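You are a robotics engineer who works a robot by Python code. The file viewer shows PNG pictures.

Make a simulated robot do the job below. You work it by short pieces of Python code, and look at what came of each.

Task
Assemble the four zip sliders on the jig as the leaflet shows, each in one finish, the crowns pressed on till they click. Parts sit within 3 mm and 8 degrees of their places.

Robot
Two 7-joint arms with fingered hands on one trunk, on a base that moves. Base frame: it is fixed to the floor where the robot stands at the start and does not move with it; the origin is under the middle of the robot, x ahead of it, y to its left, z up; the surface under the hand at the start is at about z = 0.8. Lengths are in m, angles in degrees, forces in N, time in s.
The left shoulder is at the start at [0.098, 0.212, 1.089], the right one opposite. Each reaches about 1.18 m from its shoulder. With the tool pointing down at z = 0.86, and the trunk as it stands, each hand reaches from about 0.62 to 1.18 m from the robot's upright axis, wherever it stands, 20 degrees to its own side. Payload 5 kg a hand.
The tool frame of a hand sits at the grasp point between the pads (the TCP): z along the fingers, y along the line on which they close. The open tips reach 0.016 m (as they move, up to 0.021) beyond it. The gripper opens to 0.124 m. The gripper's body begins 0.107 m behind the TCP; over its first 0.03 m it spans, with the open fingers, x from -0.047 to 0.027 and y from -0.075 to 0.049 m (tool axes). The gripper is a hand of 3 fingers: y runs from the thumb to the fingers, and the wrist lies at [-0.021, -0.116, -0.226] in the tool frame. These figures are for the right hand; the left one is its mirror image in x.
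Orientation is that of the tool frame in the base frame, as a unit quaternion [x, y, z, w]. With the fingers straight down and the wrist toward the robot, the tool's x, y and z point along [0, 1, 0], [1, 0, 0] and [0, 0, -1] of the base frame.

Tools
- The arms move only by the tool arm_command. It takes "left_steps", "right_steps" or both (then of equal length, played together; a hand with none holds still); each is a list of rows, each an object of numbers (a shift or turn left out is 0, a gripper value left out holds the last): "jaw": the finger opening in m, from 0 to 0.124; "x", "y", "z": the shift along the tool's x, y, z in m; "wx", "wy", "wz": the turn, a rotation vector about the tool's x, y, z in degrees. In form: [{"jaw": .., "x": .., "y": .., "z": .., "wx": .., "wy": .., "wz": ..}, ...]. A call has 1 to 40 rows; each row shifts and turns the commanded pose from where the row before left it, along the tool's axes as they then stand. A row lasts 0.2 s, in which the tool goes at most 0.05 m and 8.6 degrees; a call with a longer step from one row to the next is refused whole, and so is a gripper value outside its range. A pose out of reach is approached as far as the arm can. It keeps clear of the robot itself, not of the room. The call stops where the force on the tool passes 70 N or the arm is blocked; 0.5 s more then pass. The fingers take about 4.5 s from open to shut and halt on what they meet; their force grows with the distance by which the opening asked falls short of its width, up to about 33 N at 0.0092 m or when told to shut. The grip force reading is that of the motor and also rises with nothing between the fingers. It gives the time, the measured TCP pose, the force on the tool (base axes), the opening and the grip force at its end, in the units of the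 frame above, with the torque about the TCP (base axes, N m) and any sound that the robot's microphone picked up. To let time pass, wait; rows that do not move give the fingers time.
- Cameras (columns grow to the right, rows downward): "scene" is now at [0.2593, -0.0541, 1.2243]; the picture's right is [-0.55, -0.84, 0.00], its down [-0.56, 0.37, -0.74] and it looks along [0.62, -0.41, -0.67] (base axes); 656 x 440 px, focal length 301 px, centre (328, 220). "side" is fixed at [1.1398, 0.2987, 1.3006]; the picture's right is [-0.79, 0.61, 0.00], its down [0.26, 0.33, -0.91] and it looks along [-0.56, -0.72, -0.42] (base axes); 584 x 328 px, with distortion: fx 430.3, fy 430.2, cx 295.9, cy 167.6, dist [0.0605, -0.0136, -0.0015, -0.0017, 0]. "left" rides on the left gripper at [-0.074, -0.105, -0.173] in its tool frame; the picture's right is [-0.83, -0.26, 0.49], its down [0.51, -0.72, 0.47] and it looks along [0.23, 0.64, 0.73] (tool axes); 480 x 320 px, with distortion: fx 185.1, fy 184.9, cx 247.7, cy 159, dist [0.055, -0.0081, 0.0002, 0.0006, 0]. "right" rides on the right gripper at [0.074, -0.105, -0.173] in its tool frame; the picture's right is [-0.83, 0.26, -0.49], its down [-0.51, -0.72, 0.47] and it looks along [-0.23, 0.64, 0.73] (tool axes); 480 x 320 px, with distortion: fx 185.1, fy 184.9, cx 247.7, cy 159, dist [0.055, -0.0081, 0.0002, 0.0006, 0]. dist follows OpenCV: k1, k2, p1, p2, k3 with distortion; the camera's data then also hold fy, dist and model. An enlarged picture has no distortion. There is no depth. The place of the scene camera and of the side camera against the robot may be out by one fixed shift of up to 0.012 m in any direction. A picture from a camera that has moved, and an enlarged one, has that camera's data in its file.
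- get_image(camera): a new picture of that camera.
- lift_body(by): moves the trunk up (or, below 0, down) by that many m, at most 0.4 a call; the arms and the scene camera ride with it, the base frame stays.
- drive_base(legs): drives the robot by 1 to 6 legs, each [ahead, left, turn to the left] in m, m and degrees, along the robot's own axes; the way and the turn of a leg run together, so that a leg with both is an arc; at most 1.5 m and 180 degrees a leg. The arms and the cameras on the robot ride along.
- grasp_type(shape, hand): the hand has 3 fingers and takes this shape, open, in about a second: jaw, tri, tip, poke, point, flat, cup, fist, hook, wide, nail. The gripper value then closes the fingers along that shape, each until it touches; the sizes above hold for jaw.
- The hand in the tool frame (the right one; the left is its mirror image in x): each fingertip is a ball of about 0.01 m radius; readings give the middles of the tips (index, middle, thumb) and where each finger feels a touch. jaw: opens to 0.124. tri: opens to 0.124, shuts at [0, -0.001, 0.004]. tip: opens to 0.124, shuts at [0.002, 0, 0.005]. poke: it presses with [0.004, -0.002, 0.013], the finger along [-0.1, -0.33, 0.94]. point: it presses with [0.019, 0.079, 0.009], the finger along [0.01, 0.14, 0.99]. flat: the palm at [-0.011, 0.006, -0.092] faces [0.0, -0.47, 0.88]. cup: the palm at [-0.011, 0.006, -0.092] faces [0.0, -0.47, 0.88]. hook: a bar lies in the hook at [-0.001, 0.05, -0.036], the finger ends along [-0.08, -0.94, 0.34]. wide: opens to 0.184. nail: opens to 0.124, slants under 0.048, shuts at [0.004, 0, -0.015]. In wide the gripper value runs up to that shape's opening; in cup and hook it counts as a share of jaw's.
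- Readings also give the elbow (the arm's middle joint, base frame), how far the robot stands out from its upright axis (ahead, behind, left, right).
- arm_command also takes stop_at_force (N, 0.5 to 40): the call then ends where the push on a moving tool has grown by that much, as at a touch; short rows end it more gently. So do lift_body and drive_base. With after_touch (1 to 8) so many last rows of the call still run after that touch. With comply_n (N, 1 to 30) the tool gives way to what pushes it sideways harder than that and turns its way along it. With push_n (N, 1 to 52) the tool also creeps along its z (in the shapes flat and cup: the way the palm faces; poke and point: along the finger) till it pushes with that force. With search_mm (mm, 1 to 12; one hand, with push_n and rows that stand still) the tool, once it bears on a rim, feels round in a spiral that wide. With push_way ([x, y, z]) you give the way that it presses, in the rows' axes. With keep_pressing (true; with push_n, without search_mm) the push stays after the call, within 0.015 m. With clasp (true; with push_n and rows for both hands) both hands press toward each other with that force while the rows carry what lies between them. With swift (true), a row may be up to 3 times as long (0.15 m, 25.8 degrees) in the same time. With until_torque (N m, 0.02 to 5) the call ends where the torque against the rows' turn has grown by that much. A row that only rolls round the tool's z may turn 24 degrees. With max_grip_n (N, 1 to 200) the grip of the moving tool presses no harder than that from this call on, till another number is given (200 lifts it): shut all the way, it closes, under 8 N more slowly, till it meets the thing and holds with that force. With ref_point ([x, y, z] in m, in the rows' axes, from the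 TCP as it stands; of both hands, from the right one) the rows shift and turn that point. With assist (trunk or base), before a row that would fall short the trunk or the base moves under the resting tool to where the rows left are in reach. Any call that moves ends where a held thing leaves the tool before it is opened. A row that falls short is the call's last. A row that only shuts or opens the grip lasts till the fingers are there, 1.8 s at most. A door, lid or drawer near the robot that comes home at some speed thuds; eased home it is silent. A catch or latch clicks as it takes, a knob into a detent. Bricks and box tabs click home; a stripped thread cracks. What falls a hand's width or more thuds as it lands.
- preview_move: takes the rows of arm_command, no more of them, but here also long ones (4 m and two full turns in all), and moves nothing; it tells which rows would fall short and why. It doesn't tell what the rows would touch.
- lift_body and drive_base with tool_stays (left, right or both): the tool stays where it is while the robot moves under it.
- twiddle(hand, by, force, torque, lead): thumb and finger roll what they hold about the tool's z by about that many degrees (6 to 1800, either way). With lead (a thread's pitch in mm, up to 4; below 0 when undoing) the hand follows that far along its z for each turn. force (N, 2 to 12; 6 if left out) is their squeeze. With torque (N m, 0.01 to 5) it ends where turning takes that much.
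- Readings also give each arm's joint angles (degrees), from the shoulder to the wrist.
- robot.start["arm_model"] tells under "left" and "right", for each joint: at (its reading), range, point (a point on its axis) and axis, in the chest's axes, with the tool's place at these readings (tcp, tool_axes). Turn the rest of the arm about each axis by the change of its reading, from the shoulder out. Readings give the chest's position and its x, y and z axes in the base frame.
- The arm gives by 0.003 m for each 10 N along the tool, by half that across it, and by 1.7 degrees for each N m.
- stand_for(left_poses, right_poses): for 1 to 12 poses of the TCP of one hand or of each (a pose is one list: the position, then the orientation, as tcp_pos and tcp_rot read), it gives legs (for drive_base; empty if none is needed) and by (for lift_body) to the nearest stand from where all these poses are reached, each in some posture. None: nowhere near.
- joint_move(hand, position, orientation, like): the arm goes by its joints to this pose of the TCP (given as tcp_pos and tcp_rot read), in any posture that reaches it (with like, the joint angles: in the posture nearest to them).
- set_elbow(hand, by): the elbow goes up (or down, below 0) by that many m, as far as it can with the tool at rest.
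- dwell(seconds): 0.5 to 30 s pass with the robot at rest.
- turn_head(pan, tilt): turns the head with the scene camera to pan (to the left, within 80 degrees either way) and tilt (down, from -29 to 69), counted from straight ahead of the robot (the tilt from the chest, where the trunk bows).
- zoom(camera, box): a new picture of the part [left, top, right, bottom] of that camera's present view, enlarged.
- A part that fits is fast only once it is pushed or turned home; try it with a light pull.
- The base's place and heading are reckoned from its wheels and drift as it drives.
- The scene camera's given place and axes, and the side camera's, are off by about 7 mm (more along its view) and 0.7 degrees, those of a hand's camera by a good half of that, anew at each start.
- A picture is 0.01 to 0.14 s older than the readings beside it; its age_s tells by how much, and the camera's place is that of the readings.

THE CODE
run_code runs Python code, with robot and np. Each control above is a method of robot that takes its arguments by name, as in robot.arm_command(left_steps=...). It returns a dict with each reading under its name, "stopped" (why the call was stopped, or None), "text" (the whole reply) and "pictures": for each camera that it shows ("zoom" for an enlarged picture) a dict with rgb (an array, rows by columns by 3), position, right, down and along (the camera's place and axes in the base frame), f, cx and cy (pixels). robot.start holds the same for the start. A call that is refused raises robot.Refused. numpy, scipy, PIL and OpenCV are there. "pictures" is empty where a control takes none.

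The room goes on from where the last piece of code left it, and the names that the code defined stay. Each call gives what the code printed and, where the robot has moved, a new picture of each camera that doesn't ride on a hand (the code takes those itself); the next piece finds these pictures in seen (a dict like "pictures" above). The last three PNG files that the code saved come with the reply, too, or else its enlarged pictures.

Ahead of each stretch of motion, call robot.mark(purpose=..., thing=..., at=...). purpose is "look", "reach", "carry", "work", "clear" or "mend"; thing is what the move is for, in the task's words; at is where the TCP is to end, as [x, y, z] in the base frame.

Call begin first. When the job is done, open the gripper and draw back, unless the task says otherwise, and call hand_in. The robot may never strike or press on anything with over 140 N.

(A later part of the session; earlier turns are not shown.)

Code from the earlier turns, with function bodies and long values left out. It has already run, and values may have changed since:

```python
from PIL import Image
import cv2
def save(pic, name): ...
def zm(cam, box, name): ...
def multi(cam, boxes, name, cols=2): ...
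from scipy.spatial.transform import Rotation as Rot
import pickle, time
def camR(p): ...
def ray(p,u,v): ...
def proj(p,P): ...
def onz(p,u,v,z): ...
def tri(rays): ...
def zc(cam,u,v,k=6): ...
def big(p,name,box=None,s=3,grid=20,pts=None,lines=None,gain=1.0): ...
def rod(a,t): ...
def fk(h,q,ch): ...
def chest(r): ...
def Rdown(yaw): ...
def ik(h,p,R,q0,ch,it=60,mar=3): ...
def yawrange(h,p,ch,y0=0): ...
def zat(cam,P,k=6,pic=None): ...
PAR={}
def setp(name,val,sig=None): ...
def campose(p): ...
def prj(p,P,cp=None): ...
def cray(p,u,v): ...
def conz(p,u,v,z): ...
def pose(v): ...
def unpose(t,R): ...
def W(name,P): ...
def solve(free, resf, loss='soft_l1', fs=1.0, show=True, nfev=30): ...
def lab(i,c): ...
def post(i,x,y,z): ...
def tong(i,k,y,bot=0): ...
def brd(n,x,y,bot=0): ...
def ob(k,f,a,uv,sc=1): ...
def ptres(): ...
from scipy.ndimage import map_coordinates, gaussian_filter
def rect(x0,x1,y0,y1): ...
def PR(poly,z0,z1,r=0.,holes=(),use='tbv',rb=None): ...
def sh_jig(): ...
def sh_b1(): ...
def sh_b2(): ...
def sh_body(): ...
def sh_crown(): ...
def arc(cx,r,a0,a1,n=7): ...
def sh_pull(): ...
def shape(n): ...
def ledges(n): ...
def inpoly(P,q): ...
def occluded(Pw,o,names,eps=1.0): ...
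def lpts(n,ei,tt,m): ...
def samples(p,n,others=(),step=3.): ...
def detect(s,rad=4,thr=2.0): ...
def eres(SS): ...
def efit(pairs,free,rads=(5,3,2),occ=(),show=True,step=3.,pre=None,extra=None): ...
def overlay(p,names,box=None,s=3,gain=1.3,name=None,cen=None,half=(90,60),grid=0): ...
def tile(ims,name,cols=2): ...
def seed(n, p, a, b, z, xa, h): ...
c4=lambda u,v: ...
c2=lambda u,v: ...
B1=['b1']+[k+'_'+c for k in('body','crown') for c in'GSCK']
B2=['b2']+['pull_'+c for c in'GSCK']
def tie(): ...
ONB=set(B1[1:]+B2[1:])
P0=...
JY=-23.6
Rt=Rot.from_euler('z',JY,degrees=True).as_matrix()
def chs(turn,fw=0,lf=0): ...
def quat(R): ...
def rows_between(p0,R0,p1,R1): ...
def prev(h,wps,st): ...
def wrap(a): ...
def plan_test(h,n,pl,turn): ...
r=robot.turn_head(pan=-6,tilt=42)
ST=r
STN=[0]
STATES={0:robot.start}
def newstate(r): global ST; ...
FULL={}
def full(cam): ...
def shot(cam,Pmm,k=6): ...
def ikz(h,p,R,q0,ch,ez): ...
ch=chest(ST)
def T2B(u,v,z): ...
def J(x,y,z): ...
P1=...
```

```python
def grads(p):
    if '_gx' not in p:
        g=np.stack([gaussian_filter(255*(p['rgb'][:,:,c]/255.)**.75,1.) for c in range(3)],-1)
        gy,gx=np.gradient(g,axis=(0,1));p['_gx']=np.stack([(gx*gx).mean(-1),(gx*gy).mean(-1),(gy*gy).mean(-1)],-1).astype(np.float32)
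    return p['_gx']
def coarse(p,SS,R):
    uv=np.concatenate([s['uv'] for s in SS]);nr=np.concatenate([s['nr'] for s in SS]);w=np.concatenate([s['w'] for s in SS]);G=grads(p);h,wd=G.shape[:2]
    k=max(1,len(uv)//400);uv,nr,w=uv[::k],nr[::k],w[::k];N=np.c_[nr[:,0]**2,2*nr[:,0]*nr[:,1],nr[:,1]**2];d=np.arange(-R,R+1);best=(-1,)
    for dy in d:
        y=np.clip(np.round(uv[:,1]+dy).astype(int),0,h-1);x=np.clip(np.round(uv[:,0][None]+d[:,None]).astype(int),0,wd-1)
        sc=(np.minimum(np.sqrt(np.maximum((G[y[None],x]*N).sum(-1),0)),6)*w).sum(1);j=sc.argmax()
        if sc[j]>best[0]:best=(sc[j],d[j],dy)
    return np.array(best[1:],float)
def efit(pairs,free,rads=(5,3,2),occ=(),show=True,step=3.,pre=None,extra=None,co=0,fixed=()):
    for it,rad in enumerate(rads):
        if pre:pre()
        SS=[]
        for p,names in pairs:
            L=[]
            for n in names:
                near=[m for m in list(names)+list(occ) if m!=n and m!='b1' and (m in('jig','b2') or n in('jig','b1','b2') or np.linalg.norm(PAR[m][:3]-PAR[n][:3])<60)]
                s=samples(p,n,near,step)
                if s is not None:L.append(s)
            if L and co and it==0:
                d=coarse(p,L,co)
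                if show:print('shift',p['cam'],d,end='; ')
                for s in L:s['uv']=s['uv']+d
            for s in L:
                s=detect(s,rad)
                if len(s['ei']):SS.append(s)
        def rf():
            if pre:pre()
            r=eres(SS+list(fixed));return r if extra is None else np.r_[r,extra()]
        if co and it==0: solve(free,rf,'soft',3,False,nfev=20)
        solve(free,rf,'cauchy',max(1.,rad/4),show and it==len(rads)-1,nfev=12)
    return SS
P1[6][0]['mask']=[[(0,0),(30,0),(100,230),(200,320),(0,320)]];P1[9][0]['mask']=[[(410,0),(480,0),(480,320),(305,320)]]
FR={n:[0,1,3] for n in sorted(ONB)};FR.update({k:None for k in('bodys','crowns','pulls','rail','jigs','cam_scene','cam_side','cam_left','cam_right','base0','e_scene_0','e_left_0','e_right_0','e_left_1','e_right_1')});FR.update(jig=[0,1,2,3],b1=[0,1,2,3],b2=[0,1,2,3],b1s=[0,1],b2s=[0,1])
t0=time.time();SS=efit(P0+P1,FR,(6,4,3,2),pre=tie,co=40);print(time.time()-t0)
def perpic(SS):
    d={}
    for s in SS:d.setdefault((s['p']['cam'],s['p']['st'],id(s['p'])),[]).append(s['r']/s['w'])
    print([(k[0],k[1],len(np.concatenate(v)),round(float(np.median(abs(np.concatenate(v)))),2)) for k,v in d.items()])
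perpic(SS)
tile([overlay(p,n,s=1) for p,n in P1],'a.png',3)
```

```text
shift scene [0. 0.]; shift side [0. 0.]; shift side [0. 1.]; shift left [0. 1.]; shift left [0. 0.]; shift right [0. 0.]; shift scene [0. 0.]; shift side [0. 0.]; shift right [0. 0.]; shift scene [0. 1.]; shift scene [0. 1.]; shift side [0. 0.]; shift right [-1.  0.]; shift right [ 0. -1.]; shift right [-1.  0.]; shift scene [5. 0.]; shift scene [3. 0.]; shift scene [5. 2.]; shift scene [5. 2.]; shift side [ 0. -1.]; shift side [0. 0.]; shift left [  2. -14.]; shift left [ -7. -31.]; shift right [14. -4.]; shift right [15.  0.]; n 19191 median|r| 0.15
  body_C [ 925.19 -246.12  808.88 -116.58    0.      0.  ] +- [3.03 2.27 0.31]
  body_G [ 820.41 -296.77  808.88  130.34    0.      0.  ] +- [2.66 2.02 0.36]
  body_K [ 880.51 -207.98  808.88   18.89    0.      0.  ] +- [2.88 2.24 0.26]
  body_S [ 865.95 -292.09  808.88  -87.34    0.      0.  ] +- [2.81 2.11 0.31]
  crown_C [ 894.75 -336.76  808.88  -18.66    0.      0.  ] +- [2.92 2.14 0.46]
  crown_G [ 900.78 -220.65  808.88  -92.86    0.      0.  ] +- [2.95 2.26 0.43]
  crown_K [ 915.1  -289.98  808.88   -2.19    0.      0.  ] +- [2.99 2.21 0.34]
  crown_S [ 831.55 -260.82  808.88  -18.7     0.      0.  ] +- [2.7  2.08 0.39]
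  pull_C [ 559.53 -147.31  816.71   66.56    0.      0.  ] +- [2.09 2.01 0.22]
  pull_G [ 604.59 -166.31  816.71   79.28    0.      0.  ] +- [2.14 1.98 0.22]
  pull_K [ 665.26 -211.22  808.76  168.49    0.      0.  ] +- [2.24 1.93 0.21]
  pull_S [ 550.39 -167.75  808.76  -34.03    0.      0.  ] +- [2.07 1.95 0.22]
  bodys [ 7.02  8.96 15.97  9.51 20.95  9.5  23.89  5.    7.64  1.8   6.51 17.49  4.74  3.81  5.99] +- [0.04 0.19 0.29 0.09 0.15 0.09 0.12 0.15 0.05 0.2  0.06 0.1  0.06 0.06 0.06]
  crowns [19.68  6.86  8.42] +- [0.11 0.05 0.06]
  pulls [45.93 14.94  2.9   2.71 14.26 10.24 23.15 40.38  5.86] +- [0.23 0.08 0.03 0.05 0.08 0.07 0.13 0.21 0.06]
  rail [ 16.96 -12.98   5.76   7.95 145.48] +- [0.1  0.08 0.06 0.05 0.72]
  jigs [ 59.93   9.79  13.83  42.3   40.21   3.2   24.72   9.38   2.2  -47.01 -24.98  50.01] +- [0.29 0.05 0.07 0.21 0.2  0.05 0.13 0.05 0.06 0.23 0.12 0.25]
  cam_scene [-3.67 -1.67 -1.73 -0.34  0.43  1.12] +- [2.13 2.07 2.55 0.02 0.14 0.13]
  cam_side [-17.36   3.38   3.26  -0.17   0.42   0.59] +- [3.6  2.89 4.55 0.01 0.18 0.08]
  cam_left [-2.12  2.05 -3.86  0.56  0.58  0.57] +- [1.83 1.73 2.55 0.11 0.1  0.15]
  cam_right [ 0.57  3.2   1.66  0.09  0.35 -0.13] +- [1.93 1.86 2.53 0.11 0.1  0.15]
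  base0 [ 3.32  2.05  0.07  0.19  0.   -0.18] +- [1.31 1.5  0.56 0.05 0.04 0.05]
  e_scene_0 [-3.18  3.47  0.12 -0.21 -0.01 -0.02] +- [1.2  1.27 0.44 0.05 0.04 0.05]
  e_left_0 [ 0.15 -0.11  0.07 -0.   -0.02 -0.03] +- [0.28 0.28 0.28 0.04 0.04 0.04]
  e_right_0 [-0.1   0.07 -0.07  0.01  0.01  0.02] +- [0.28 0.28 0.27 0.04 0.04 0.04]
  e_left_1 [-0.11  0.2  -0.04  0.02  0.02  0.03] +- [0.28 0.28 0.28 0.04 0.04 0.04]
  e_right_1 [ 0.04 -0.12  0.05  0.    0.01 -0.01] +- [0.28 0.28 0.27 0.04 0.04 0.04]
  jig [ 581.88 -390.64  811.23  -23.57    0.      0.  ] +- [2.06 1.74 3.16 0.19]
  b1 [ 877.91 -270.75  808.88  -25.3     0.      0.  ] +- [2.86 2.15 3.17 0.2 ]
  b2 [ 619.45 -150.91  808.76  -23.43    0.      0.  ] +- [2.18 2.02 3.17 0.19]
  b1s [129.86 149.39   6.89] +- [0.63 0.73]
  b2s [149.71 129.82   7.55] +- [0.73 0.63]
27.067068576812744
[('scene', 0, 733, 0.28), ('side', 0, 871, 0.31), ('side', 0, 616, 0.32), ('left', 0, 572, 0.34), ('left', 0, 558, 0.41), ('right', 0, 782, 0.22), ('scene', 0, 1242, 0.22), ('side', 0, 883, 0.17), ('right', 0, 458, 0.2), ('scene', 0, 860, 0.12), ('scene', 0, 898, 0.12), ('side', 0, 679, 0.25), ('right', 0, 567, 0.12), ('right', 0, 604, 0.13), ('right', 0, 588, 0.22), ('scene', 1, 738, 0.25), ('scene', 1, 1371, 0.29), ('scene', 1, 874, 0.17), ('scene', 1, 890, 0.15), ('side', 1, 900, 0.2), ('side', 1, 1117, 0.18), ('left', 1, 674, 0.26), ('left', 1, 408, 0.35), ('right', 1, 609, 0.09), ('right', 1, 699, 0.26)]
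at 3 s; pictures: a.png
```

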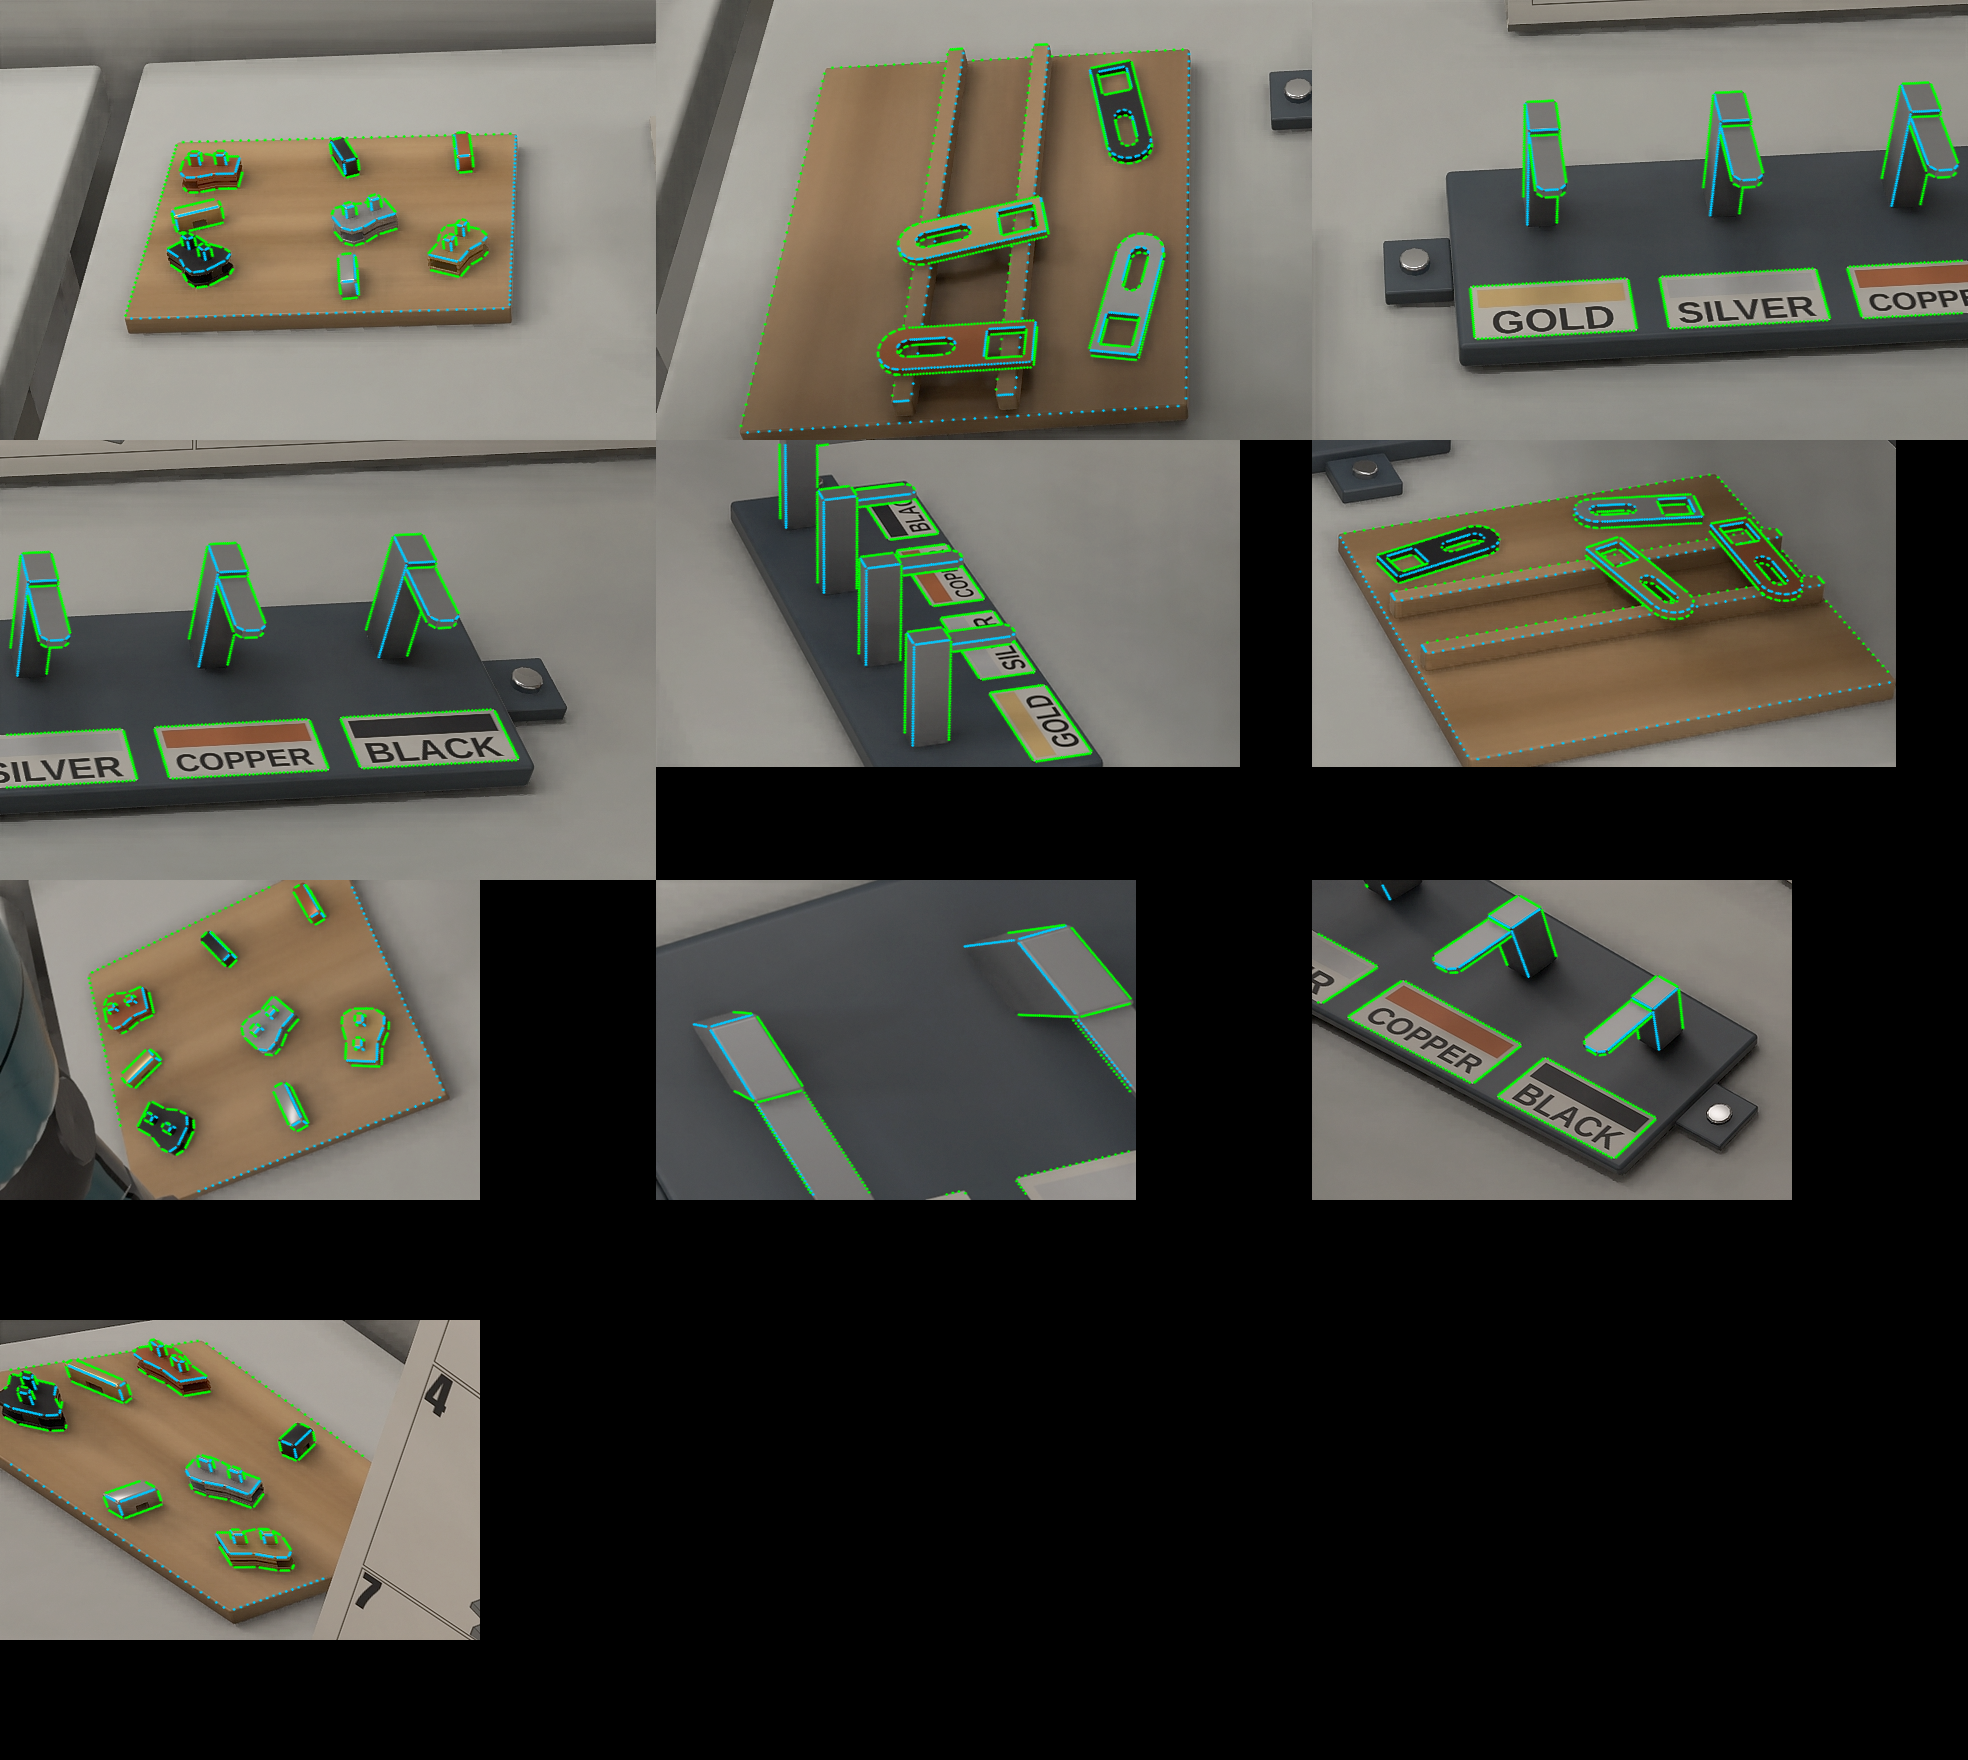

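```python
from scipy.spatial.transform import Slerp
from scipy.interpolate import PchipInterpolator
def tcp(r=None):
    r=r or ST;return np.array(r['left_tcp_pos'])*1000,Rot.from_quat(r['left_tcp_rot']).as_matrix()
def brief(r):
    print('\n'.join(l for l in r['text'].split('\n') if not l.startswith(('right_','trunk','stands','chest axes','head','robot x','left_shape'))));print('stopped:',r['stopped'])
def yawof(R): return wrap(np.degrees(np.arctan2(R[1,1],R[0,1]))-JY)
def mkrows(poses,jaws=None):
    p,R=tcp();rows=[]
    for i,(q,R1) in enumerate(poses):
        d=rows_between(p/1000,R,np.array(q)/1000,R1);p,R=np.array(q),R1
        if jaws is not None and jaws[i] is not None:d['jaw']=float(jaws[i])
        rows.append(d)
    return rows
def path(wps,vmax=35.,wmax=8.,nmin=2):
    p,R=tcp();P=np.array([p]+[w[0] for w in wps],float);Rs=Rot.from_matrix([R]+[w[1] for w in wps])
    c=np.maximum(np.linalg.norm(np.diff(P,axis=0),axis=1)/vmax,np.degrees((Rs[:-1].inv()*Rs[1:]).magnitude())/wmax);c=np.maximum(c,.5 if len(wps)>1 else 1e-3);s=np.r_[0,np.cumsum(c)]
    n=max(nmin,int(np.ceil(s[-1]+1.2)));v=np.minimum(1,np.minimum(np.arange(n)+.8,np.arange(n)[::-1]+.8)/1.8);t=np.minimum(np.cumsum(v)/v.sum()*s[-1],s[-1])
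    return list(zip(PchipInterpolator(s,P)(t),Slerp(s,Rs)(t).as_matrix()))
def mark(purpose,thing,at): robot.mark(purpose=purpose,thing=thing,at=[round(float(v)/1000,4) for v in at])
def run(rows,quiet=False,**kw):
    for i in range(0,len(rows),40):
        r=robot.arm_command(left_steps=rows[i:i+40],**kw);newstate(r)
        if r['stopped']:break
    if not quiet or r['stopped']:brief(r)
    return r
def go(wps,jaw=None,vmax=35.,wmax=8.,nmin=2,check=True,quiet=False,**kw):
    ps=path(wps,vmax,wmax,nmin);rows=mkrows(ps,[jaw]*len(ps))
    if check and len(rows)<=40:
        t=robot.preview_move(left_steps=rows)['text']
        if 'every row' not in t: raise Exception(t)
    r=run(rows,quiet,**kw);p,R=tcp();print('rows',len(rows),'err mm',np.round(p-wps[-1][0],2),'deg',np.round(Rot.from_matrix(R@wps[-1][1].T).as_rotvec(degrees=True),2));return r
g=W('body_G',[-12,0,0]);yG=PAR['body_G'][3]+90
hov=g+[0,0,110]
mark('reach','gold slider body',hov)
r=robot.set_elbow(hand='left',by=0.24);newstate(r);brief(r)
r=robot.grasp_type(shape='nail',hand='left');newstate(r);brief(r)
P2=[(shot('left',PAR['b1'][:3],5),B1),(shot('left',J(-10,75,30)),['jig']),(shot('scene',J(-20,60,20)),['jig'])];P2[0][0]['mask']=P1[6][0]['mask']
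if r['left_elbow'][2]>1.12:
    r=go([(hov,Rdown(yG))],jaw=0.032)
    tile([big(full('left'),None,s=2,grid=0),big(shot('scene',tcp()[0],3),None,s=1,grid=0,gain=1.3),big(shot('side',tcp()[0],3),None,s=1,grid=0,gain=1.3)],'a.png')
```

```text
t: 5.2
left_tcp_pos: [0.7816, -0.2583, 1.0379]
left_tcp_rot: [0.819, 0.574, 0.001, 0.0]
left_ft_force: [0.4, 0.5, 0.1]
left_torque: [-0.01, 0.02, 0.0]
left_finger_gap: 0.1237
left_grip_force: 0.1
left_fingertips: [[-0.0092, 0.0714, 0.0046], [0.0166, 0.0711, 0.0049], [-0.0001, -0.0719, 0.0016]]
left_joint angles: [138.8, 32.0, -85.4, 98.7, 68.4, -84.9, 66.8]
left_elbow: [0.6273, 0.2347, 1.1815]
chest position: [0.0772, -0.0276, 1.1006]
stopped: None
t: 6.1
left_tcp_pos: [0.7811, -0.2585, 1.0383]
left_tcp_rot: [0.819, 0.574, 0.0, 0.001]
left_ft_force: [0.2, -0.7, -0.5]
left_torque: [0.03, -0.01, 0.0]
left_finger_gap: 0.1163
left_grip_force: 0.1
left_fingertips: [[0.0004, 0.0704, 0.003], [0.0124, -0.0032, -0.0511], [-0.0001, -0.0719, 0.0016]]
left_joint angles: [138.7, 32.0, -85.3, 98.7, 68.4, -84.9, 66.8]
left_elbow: [0.6273, 0.2347, 1.1815]
chest position: [0.0768, -0.0276, 1.1007]
stopped: None
t: 10.2
left_tcp_pos: [0.8288, -0.3062, 0.9197]
left_tcp_rot: [0.908, -0.419, -0.001, 0.0]
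left_ft_force: [-1.0, -1.2, 0.0]
left_torque: [0.02, 0.0, 0.01]
left_finger_gap: 0.032
left_grip_force: 0.0
left_fingertips: [[-0.0036, 0.0265, -0.0156], [0.0138, -0.0045, -0.057], [-0.0031, -0.0259, -0.0157]]
left_joint angles: [122.8, 13.2, -71.7, 47.3, 112.8, -97.0, -81.4]
left_elbow: [0.6382, 0.0737, 1.0734]
left joints allow a turn about the tool's z of: [30.0, -250.0]
chest position: [0.0772, -0.0279, 1.1003]
stopped: None
rows 17 err mm [ 0.62 -0.28  0.82] deg [0.05 0.1  0.11]
at 10 s; pictures: scene, side, a.png
```

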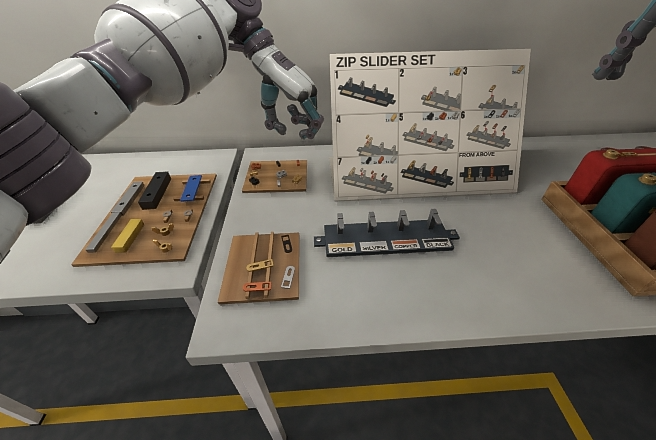

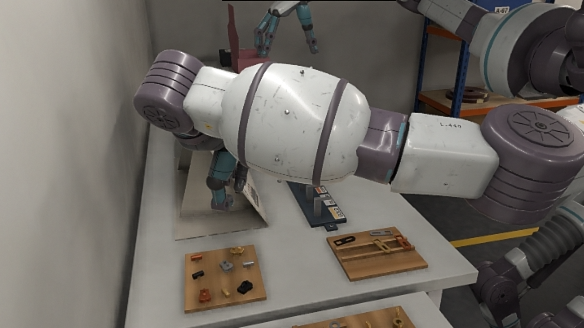

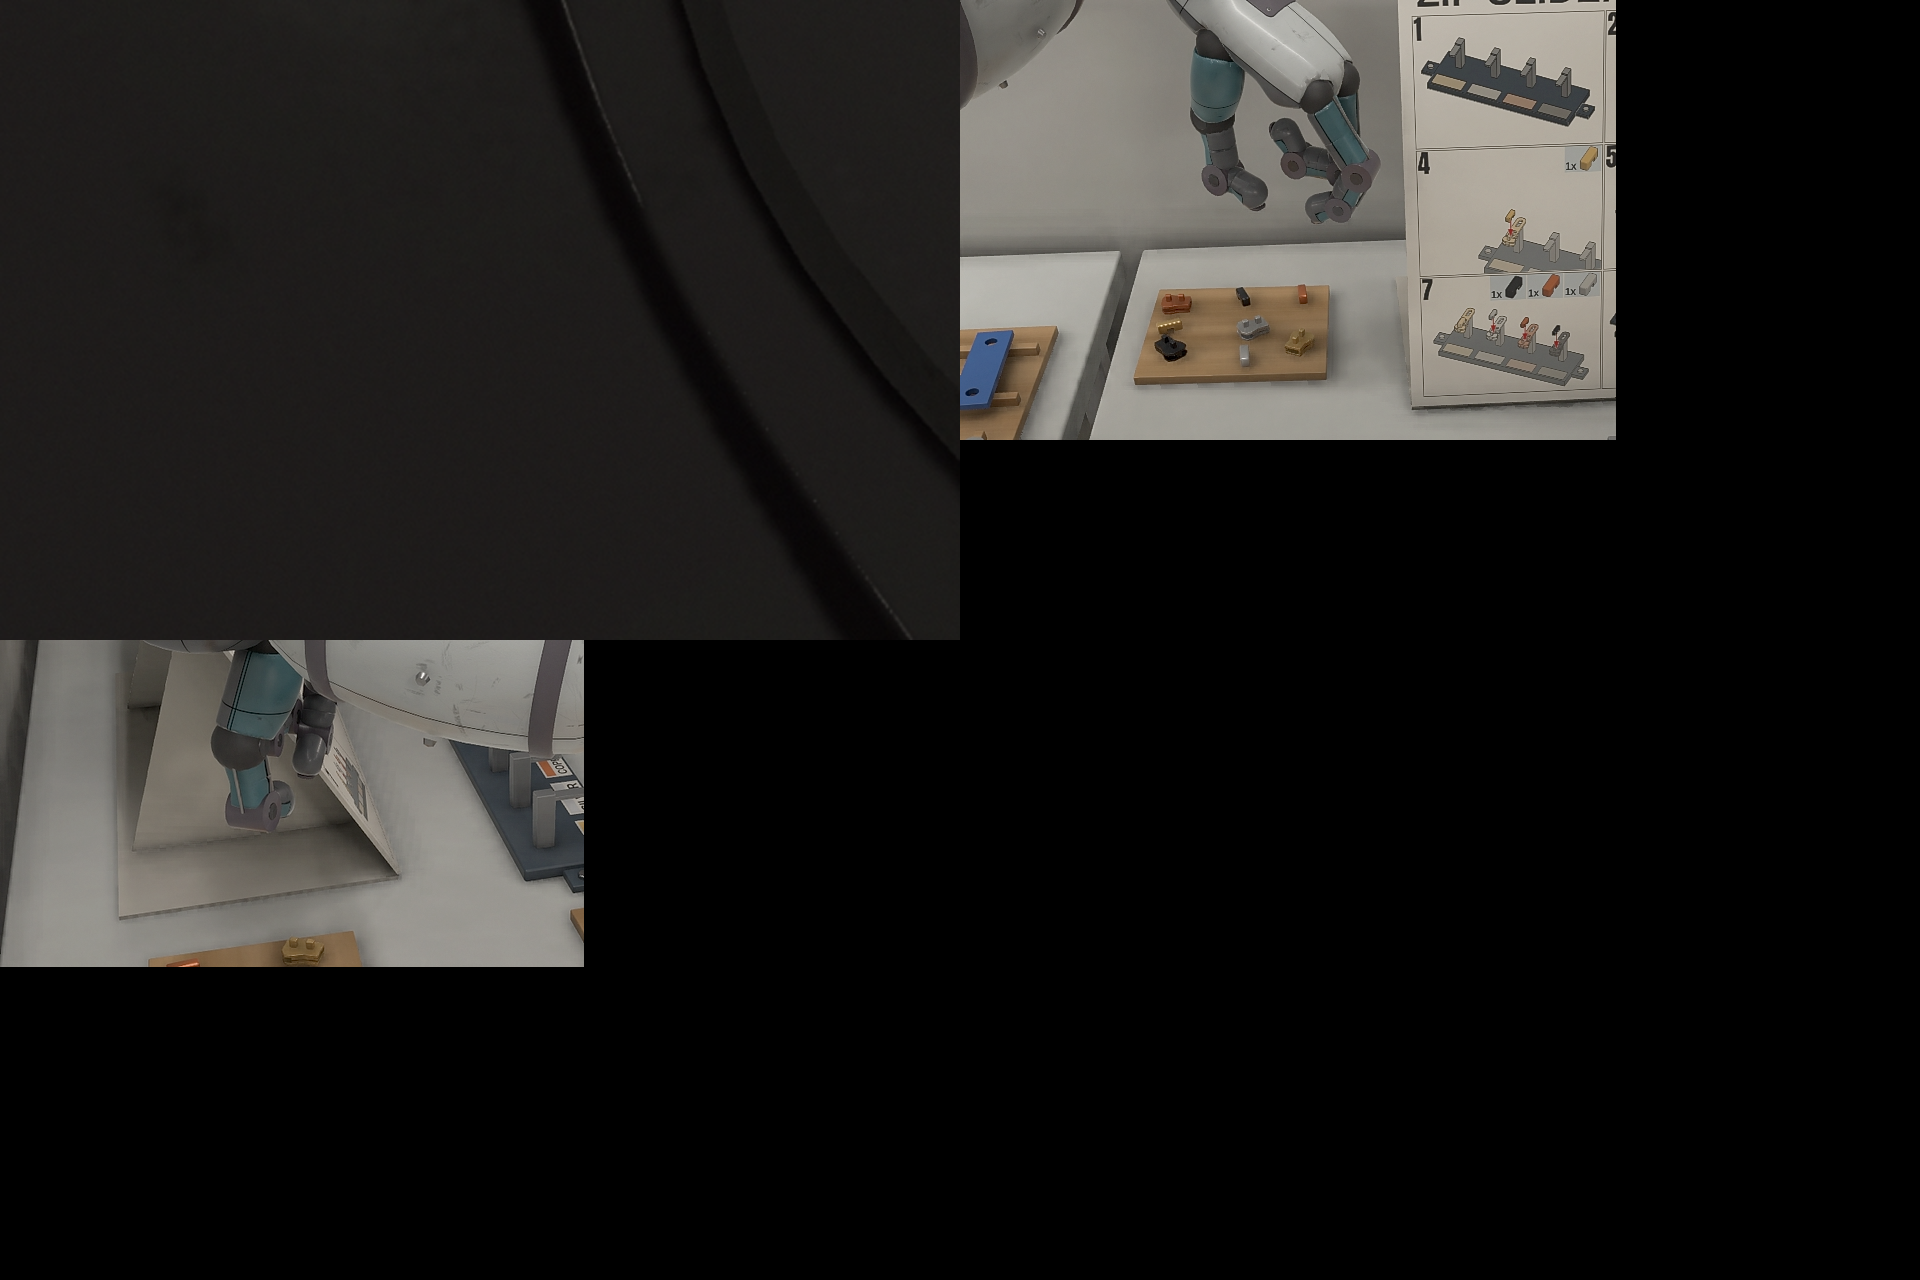

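```python
def tips(r=None):
    r=r or ST;p,R=tcp(r);return p+np.array(r['left_fingertips'])*1000@R.T
def circ(p,c,r=10):
    o,R=campose(p);d=(c-o)/np.linalg.norm(c-o);a=np.cross(d,[0,0,1.]);a/=np.linalg.norm(a);b=np.cross(d,a);t=np.linspace(0,2*np.pi,41)
    uv=prj(p,c+r*(np.cos(t)[:,None]*a+np.sin(t)[:,None]*b));return list(zip(uv[:-1:2],uv[1::2]))
T=tips();m=(T[0]+T[2])/2
F4=[shot(c,m) for c in('scene','side','right')]
for p,nm in zip(F4,'abc'):
    u,v=prj(p,m)[0];big(p,nm+'.png',(u-170,v-130,u+170,v+100),4,20,lines=circ(p,T[0])+circ(p,T[2])+circ(p,T[1]),gain=1.6)
```

```text
at 10 s; pictures: a.png, b.png, c.png
```

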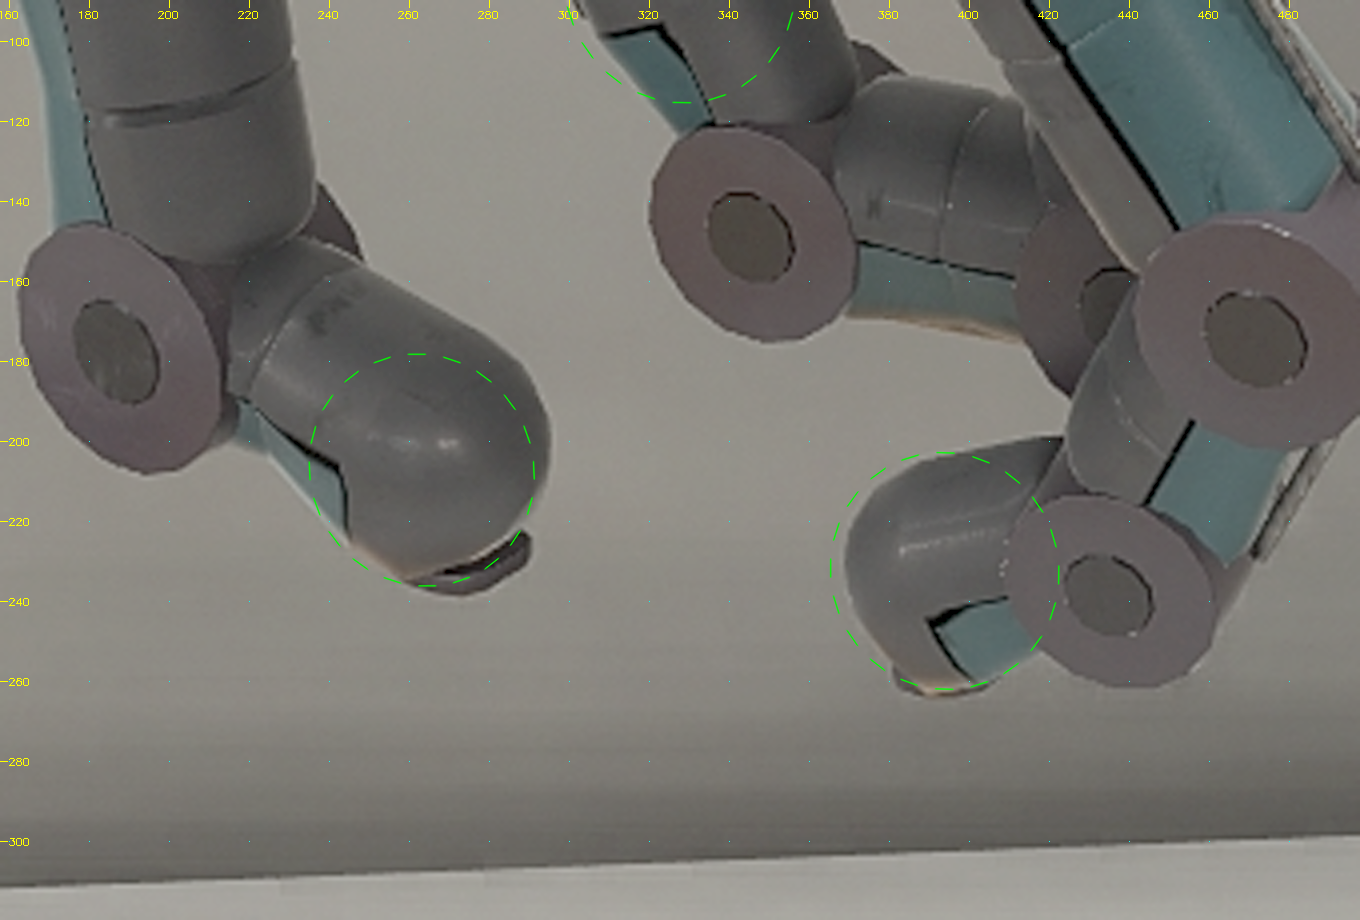

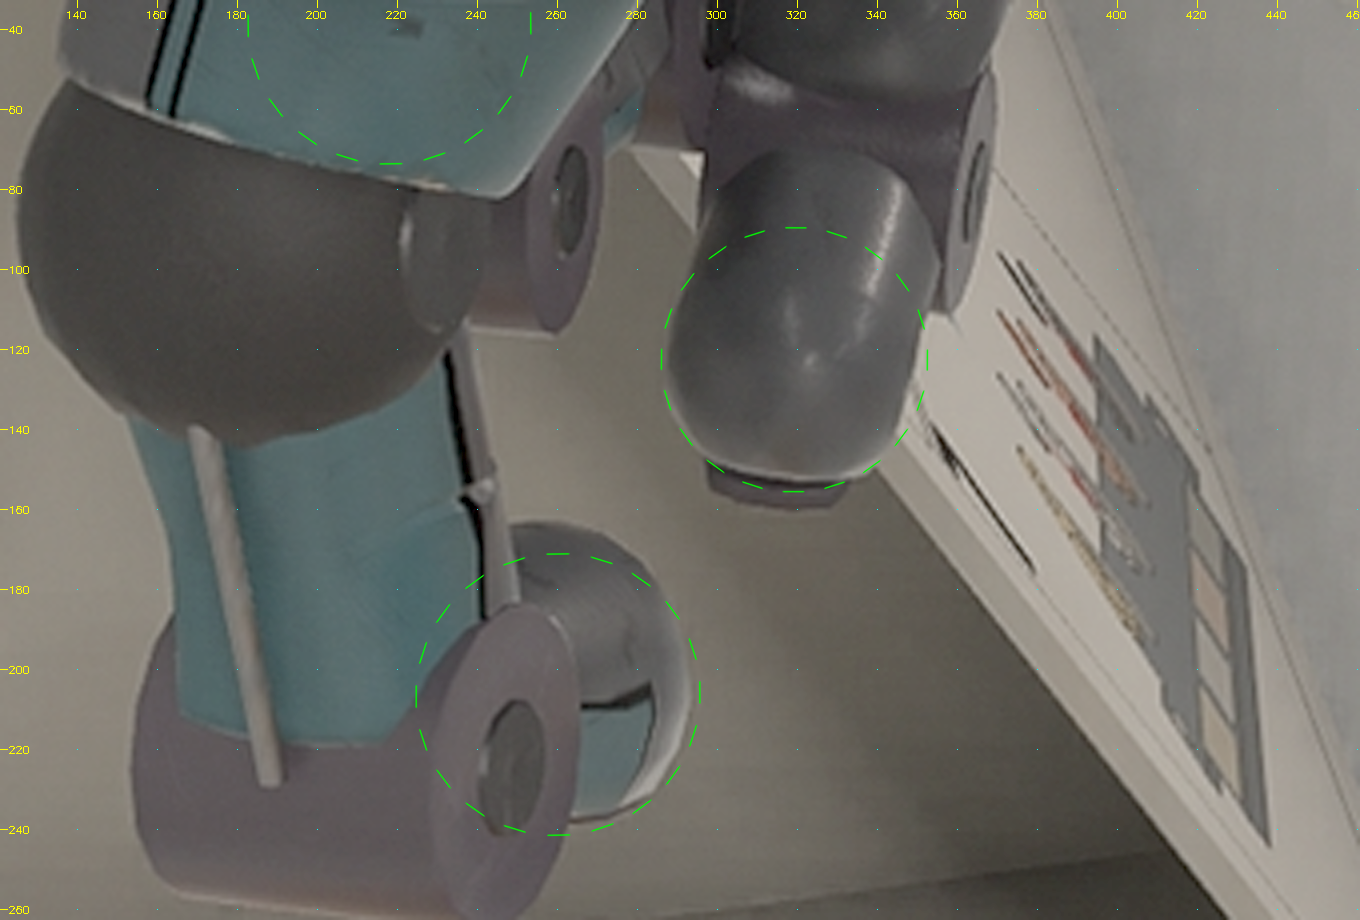

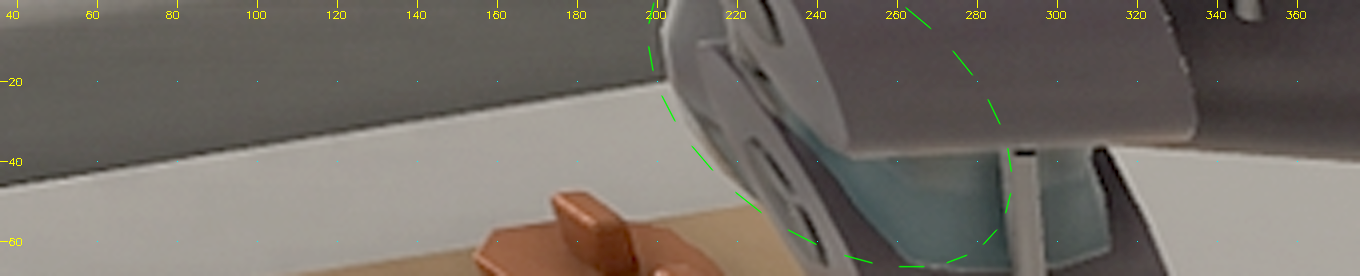

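```python
p,R=tcp();TL=lambda X:(X-p)@R
def onx(pic,u,v,x):
    o,d=cray(pic,u,v);o=TL(o);d=d@R;return o+d*(x-o[0])/d[0]
for nm,a,b in[('thumb knuckle',(186.5,177.5),(249,224)),('index knuckle',(435,238.5),(364.5,80.5)),('mid knuckle',(345.5,149),(264,82))]:
    X,e=tri([cray(F4[0],*a),cray(F4[1],*b)]);print(nm,TL(X),e)
print('thumb nail',onx(F4[0],273,238.5,-8.3),onx(F4[0],290,227,1.7),onx(F4[0],283,234,-3.3),onx(F4[0],289,222.5,1.7))
print('thumb outline',[np.round(onx(F4[0],u,v,-3.3)[1:],1) for u,v in[(224,203),(244,224),(260,234),(295,200),(285,177),(250,156)]])
print('index outline',[np.round(onx(F4[0],u,v,-3.6)[1:],1) for u,v in[(420,199),(385,206),(369,229),(381,257),(384,262),(394,263),(408,259)]])
for n in B1[1:]:
    k=n.split('_')[0];t,Rb=pose(PAR[n]);out=[]
    for m in B1[1:]:
        if m!=n:
            for i,q in enumerate(shape(m)):
                if i in(1,2):continue
                X=(W(m,np.c_[q['poly'],np.zeros(len(q['poly']))])-t)@Rb-[(-18.5 if k=='body' else 0),0,0];X=X[(abs(X[:,0])<16)&(abs(X[:,1])<55)]
                if len(X):out.append((m,round(q['z1'],1),np.round(X[abs(X[:,1]).argmin(),:2],1).tolist()))
    print(n,out)
def topmap(names,cen,sc=6,half=90):
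    im=np.full((2*half*sc,2*half*sc,3),255,np.uint8)
    for n in names:
        for q in shape(n):
            X=(W(n,np.c_[q['poly'],np.zeros(len(q['poly']))])-cen)@Rt;uv=np.c_[half-X[:,1],half-X[:,0]]*sc;cv2.polylines(im,[uv.astype(np.int32)],True,(0,0,0),1)
        cv2.putText(im,n,tuple(uv[0].astype(int)+[30,0]),0,.5,(255,0,0))
    return im
Image.fromarray(topmap(B1,PAR['b1'][:3],5)).save('a.png')
```

```text
thumb knuckle [ -9.7662 -52.0635 -25.3599] [0.03181464197654201, 0.03181464197666633]
index knuckle [-11.9473  46.5827 -20.6899] [0.09598962490609861, 0.09598962490601697]
mid knuckle [  4.8225   5.4069 -39.0596] [0.06695359362219148, 0.06695359362229247]
thumb nail [ -8.3    -20.0514  -7.0488] [  1.7    -18.5081  -7.1815] [ -3.3    -18.7302  -6.7181] [  1.7   -18.718  -8.891]
thumb outline [array([-42. , -14.6]), array([-34.7,  -7.8]), array([-28.4,  -5. ]), array([-12.2, -20.9]), array([-15.3, -28.9]), array([-28.6, -34.5])]
index outline [array([ 37.6, -29.9]), array([ 23.8, -25. ]), array([ 16.8, -15.1]), array([20.7, -5.2]), array([21.8, -3.4]), array([25.8, -3.8]), array([31.4, -6.4])]
body_G [('body_S', np.float64(7.6), [-3.1, -32.2]), ('body_S', np.float64(13.6), [-3.0, -38.8]), ('body_S', np.float64(13.6), [5.7, -45.5])]
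body_S [('crown_S', np.float64(8.4), [-13.9, -22.5]), ('crown_K', np.float64(8.4), [14.4, 39.7])]
body_C [('body_K', np.float64(7.6), [9.3, -52.0]), ('crown_G', np.float64(8.4), [14.3, -26.1])]
body_K [('body_S', np.float64(7.6), [-11.0, -53.3])]
crown_G [('body_C', np.float64(7.6), [13.2, 22.8]), ('body_C', np.float64(13.6), [15.3, 27.5]), ('body_C', np.float64(13.6), [9.6, 30.0]), ('body_K', np.float64(7.6), [-5.1, -18.3]), ('body_K', np.float64(13.6), [-8.3, -24.0]), ('body_K', np.float64(13.6), [-4.3, -34.2])]
crown_S [('body_G', np.float64(7.6), [4.6, -31.6]), ('body_G', np.float64(13.6), [5.5, -38.1]), ('body_G', np.float64(13.6), [14.9, -43.8]), ('body_K', np.float64(7.6), [13.6, 47.2]), ('body_K', np.float64(13.6), [14.9, 52.1])]
crown_C [('crown_K', np.float64(8.4), [-4.2, 44.8])]
crown_K [('body_C', np.float64(7.6), [14.8, 41.3]), ('body_C', np.float64(13.6), [11.9, 47.2]), ('crown_C', np.float64(8.4), [-8.1, -47.0])]
at 10 s; pictures: a.png
```

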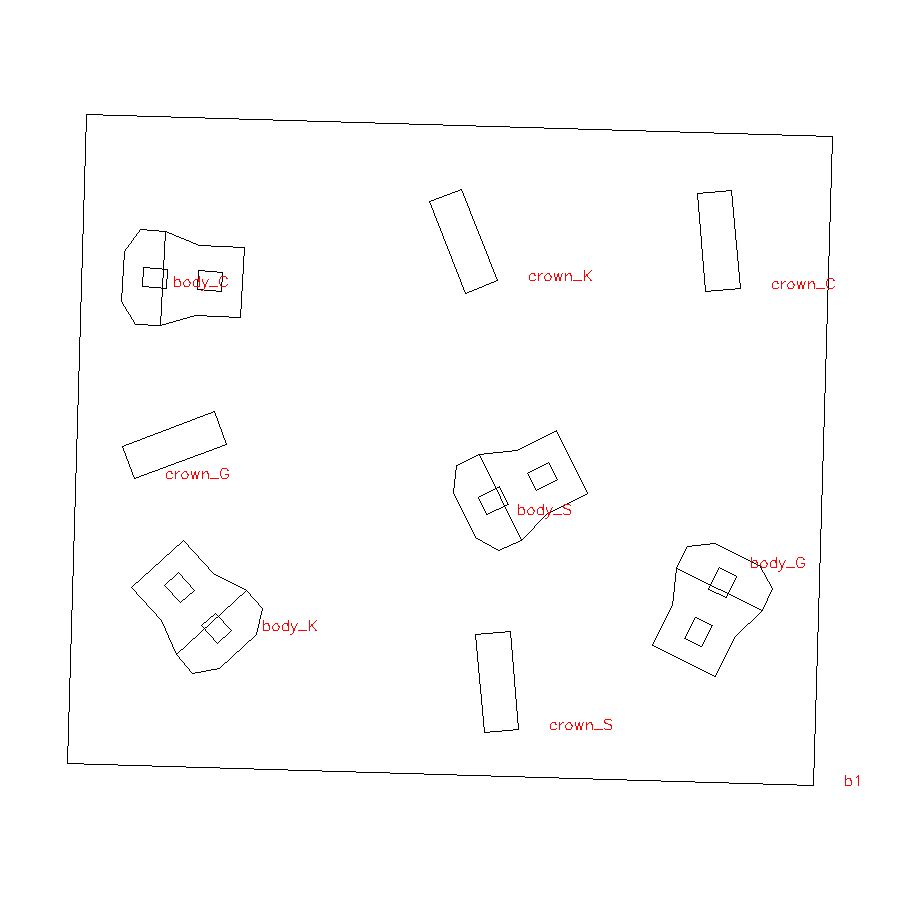

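```python
GP=np.array([-3.5,0.2,-4.0])   # nail pinch point in the tool frame (mm)
def tcp_for(pt,R): return np.array(pt)-R@GP
Rg=Rdown(yG);g=W('body_G',[-4.5,0,0])
r=prev('left',[(tcp_for(g,Rg)/1000,-116),(T2B(.86,.06,.88),-100),(T2B(.78,.04,.9),-30),(T2B(.68,0,.9),50),(J(-45,90,37)/1000,90),(J(-10,90,37)/1000,90)],ST);print(r['text'])
tg=tcp_for(g+[0,0,17],Rg);mark('reach','gold slider body',tcp_for(g,Rg))
go([(tg,Rg)],jaw=0.024,vmax=25)
def look(names,cams=('scene','side','right','left'),cen=None,half=(120,80),s=4,name='a.png',balls=True,gain=1.5):
    T=tips();cen=(T[0]+T[2])/2-[0,0,8] if cen is None else cen;out={};ims=[]
    for c in cams:
        p=shot(c,cen);out[c]=p;p['balls']=fingerballs()
    show(out,names,cen,half,s,name,balls,gain);return out
def fingerballs():
    T=tips();p,R=tcp();B=[]
    if ST['left_shape']=='nail':
        for t,k,k2 in((T[0],[0,20,-5],[0,36,-30]),(T[2],[0,-26,-10],[3,-30,-45])):
            k=R@np.array(k,float);k2=R@np.array(k2,float)
            B+=[(t+k*a,10.8) for a in(0,.33,.66)]+[(t+k+(k2-k)*a,13) for a in(0,.3,.6,1,1.4)]
    else: B+=[(t-R[:,2]*d,11) for t in(T[0],T[2]) for d in(0,8,16,24,32)]
    return B
def show(out,names,cen,half=(120,80),s=4,name='a.png',balls=True,gain=1.5):
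    ims=[];T=tips()
    for c,p in out.items():
        h,w=p['rgb'].shape[:2];u,v=prj(p,np.array(cen))[0];u=int(np.clip(u,half[0],w-half[0]));v=int(np.clip(v,half[1],h-half[1]));box=(u-half[0],v-half[1],u+half[0],v+half[1])
        im=overlay(p,names,box,s,gain)
        if balls:
            for a,b in circ(p,T[0])+circ(p,T[2]):
                f=lambda q:(int(((q[0]-box[0]+.5)*s-.5)*16),int(((q[1]-box[1]+.5)*s-.5)*16));cv2.line(im,f(a),f(b),(255,255,0),1,cv2.LINE_AA,4)
        ims.append(im)
    tile(ims,name,2 if len(ims)>1 else 1)
V=look(B1)
```

```text
every row is in reach
left fingertips at the last pose, as now bent (base frame): [[0.623, -0.28, 0.863], [0.595, -0.301, 0.905], [0.601, -0.327, 0.864]]
t: 11.9
left_tcp_pos: [0.8262, -0.3007, 0.8219]
left_tcp_rot: [0.908, -0.42, -0.001, 0.0]
left_ft_force: [1.0, -0.8, -0.3]
left_torque: [-0.03, 0.04, 0.01]
left_finger_gap: 0.0244
left_grip_force: 0.1
left_fingertips: [[-0.005, 0.0225, -0.0146], [0.0138, -0.0045, -0.057], [-0.0031, -0.0231, -0.0165]]
left_joint angles: [117.1, 14.7, -74.6, 49.3, 111.8, -91.4, -84.8]
left_elbow: [0.6346, 0.0886, 1.025]
left joints allow a turn about the tool's z of: [40.0, -260.0]
chest position: [0.0772, -0.0279, 1.1001]
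stopped: None
rows 6 err mm [0.46 2.04 0.02] deg [0.05 0.1  0.01]
at 12 s; pictures: scene, side, a.png
```

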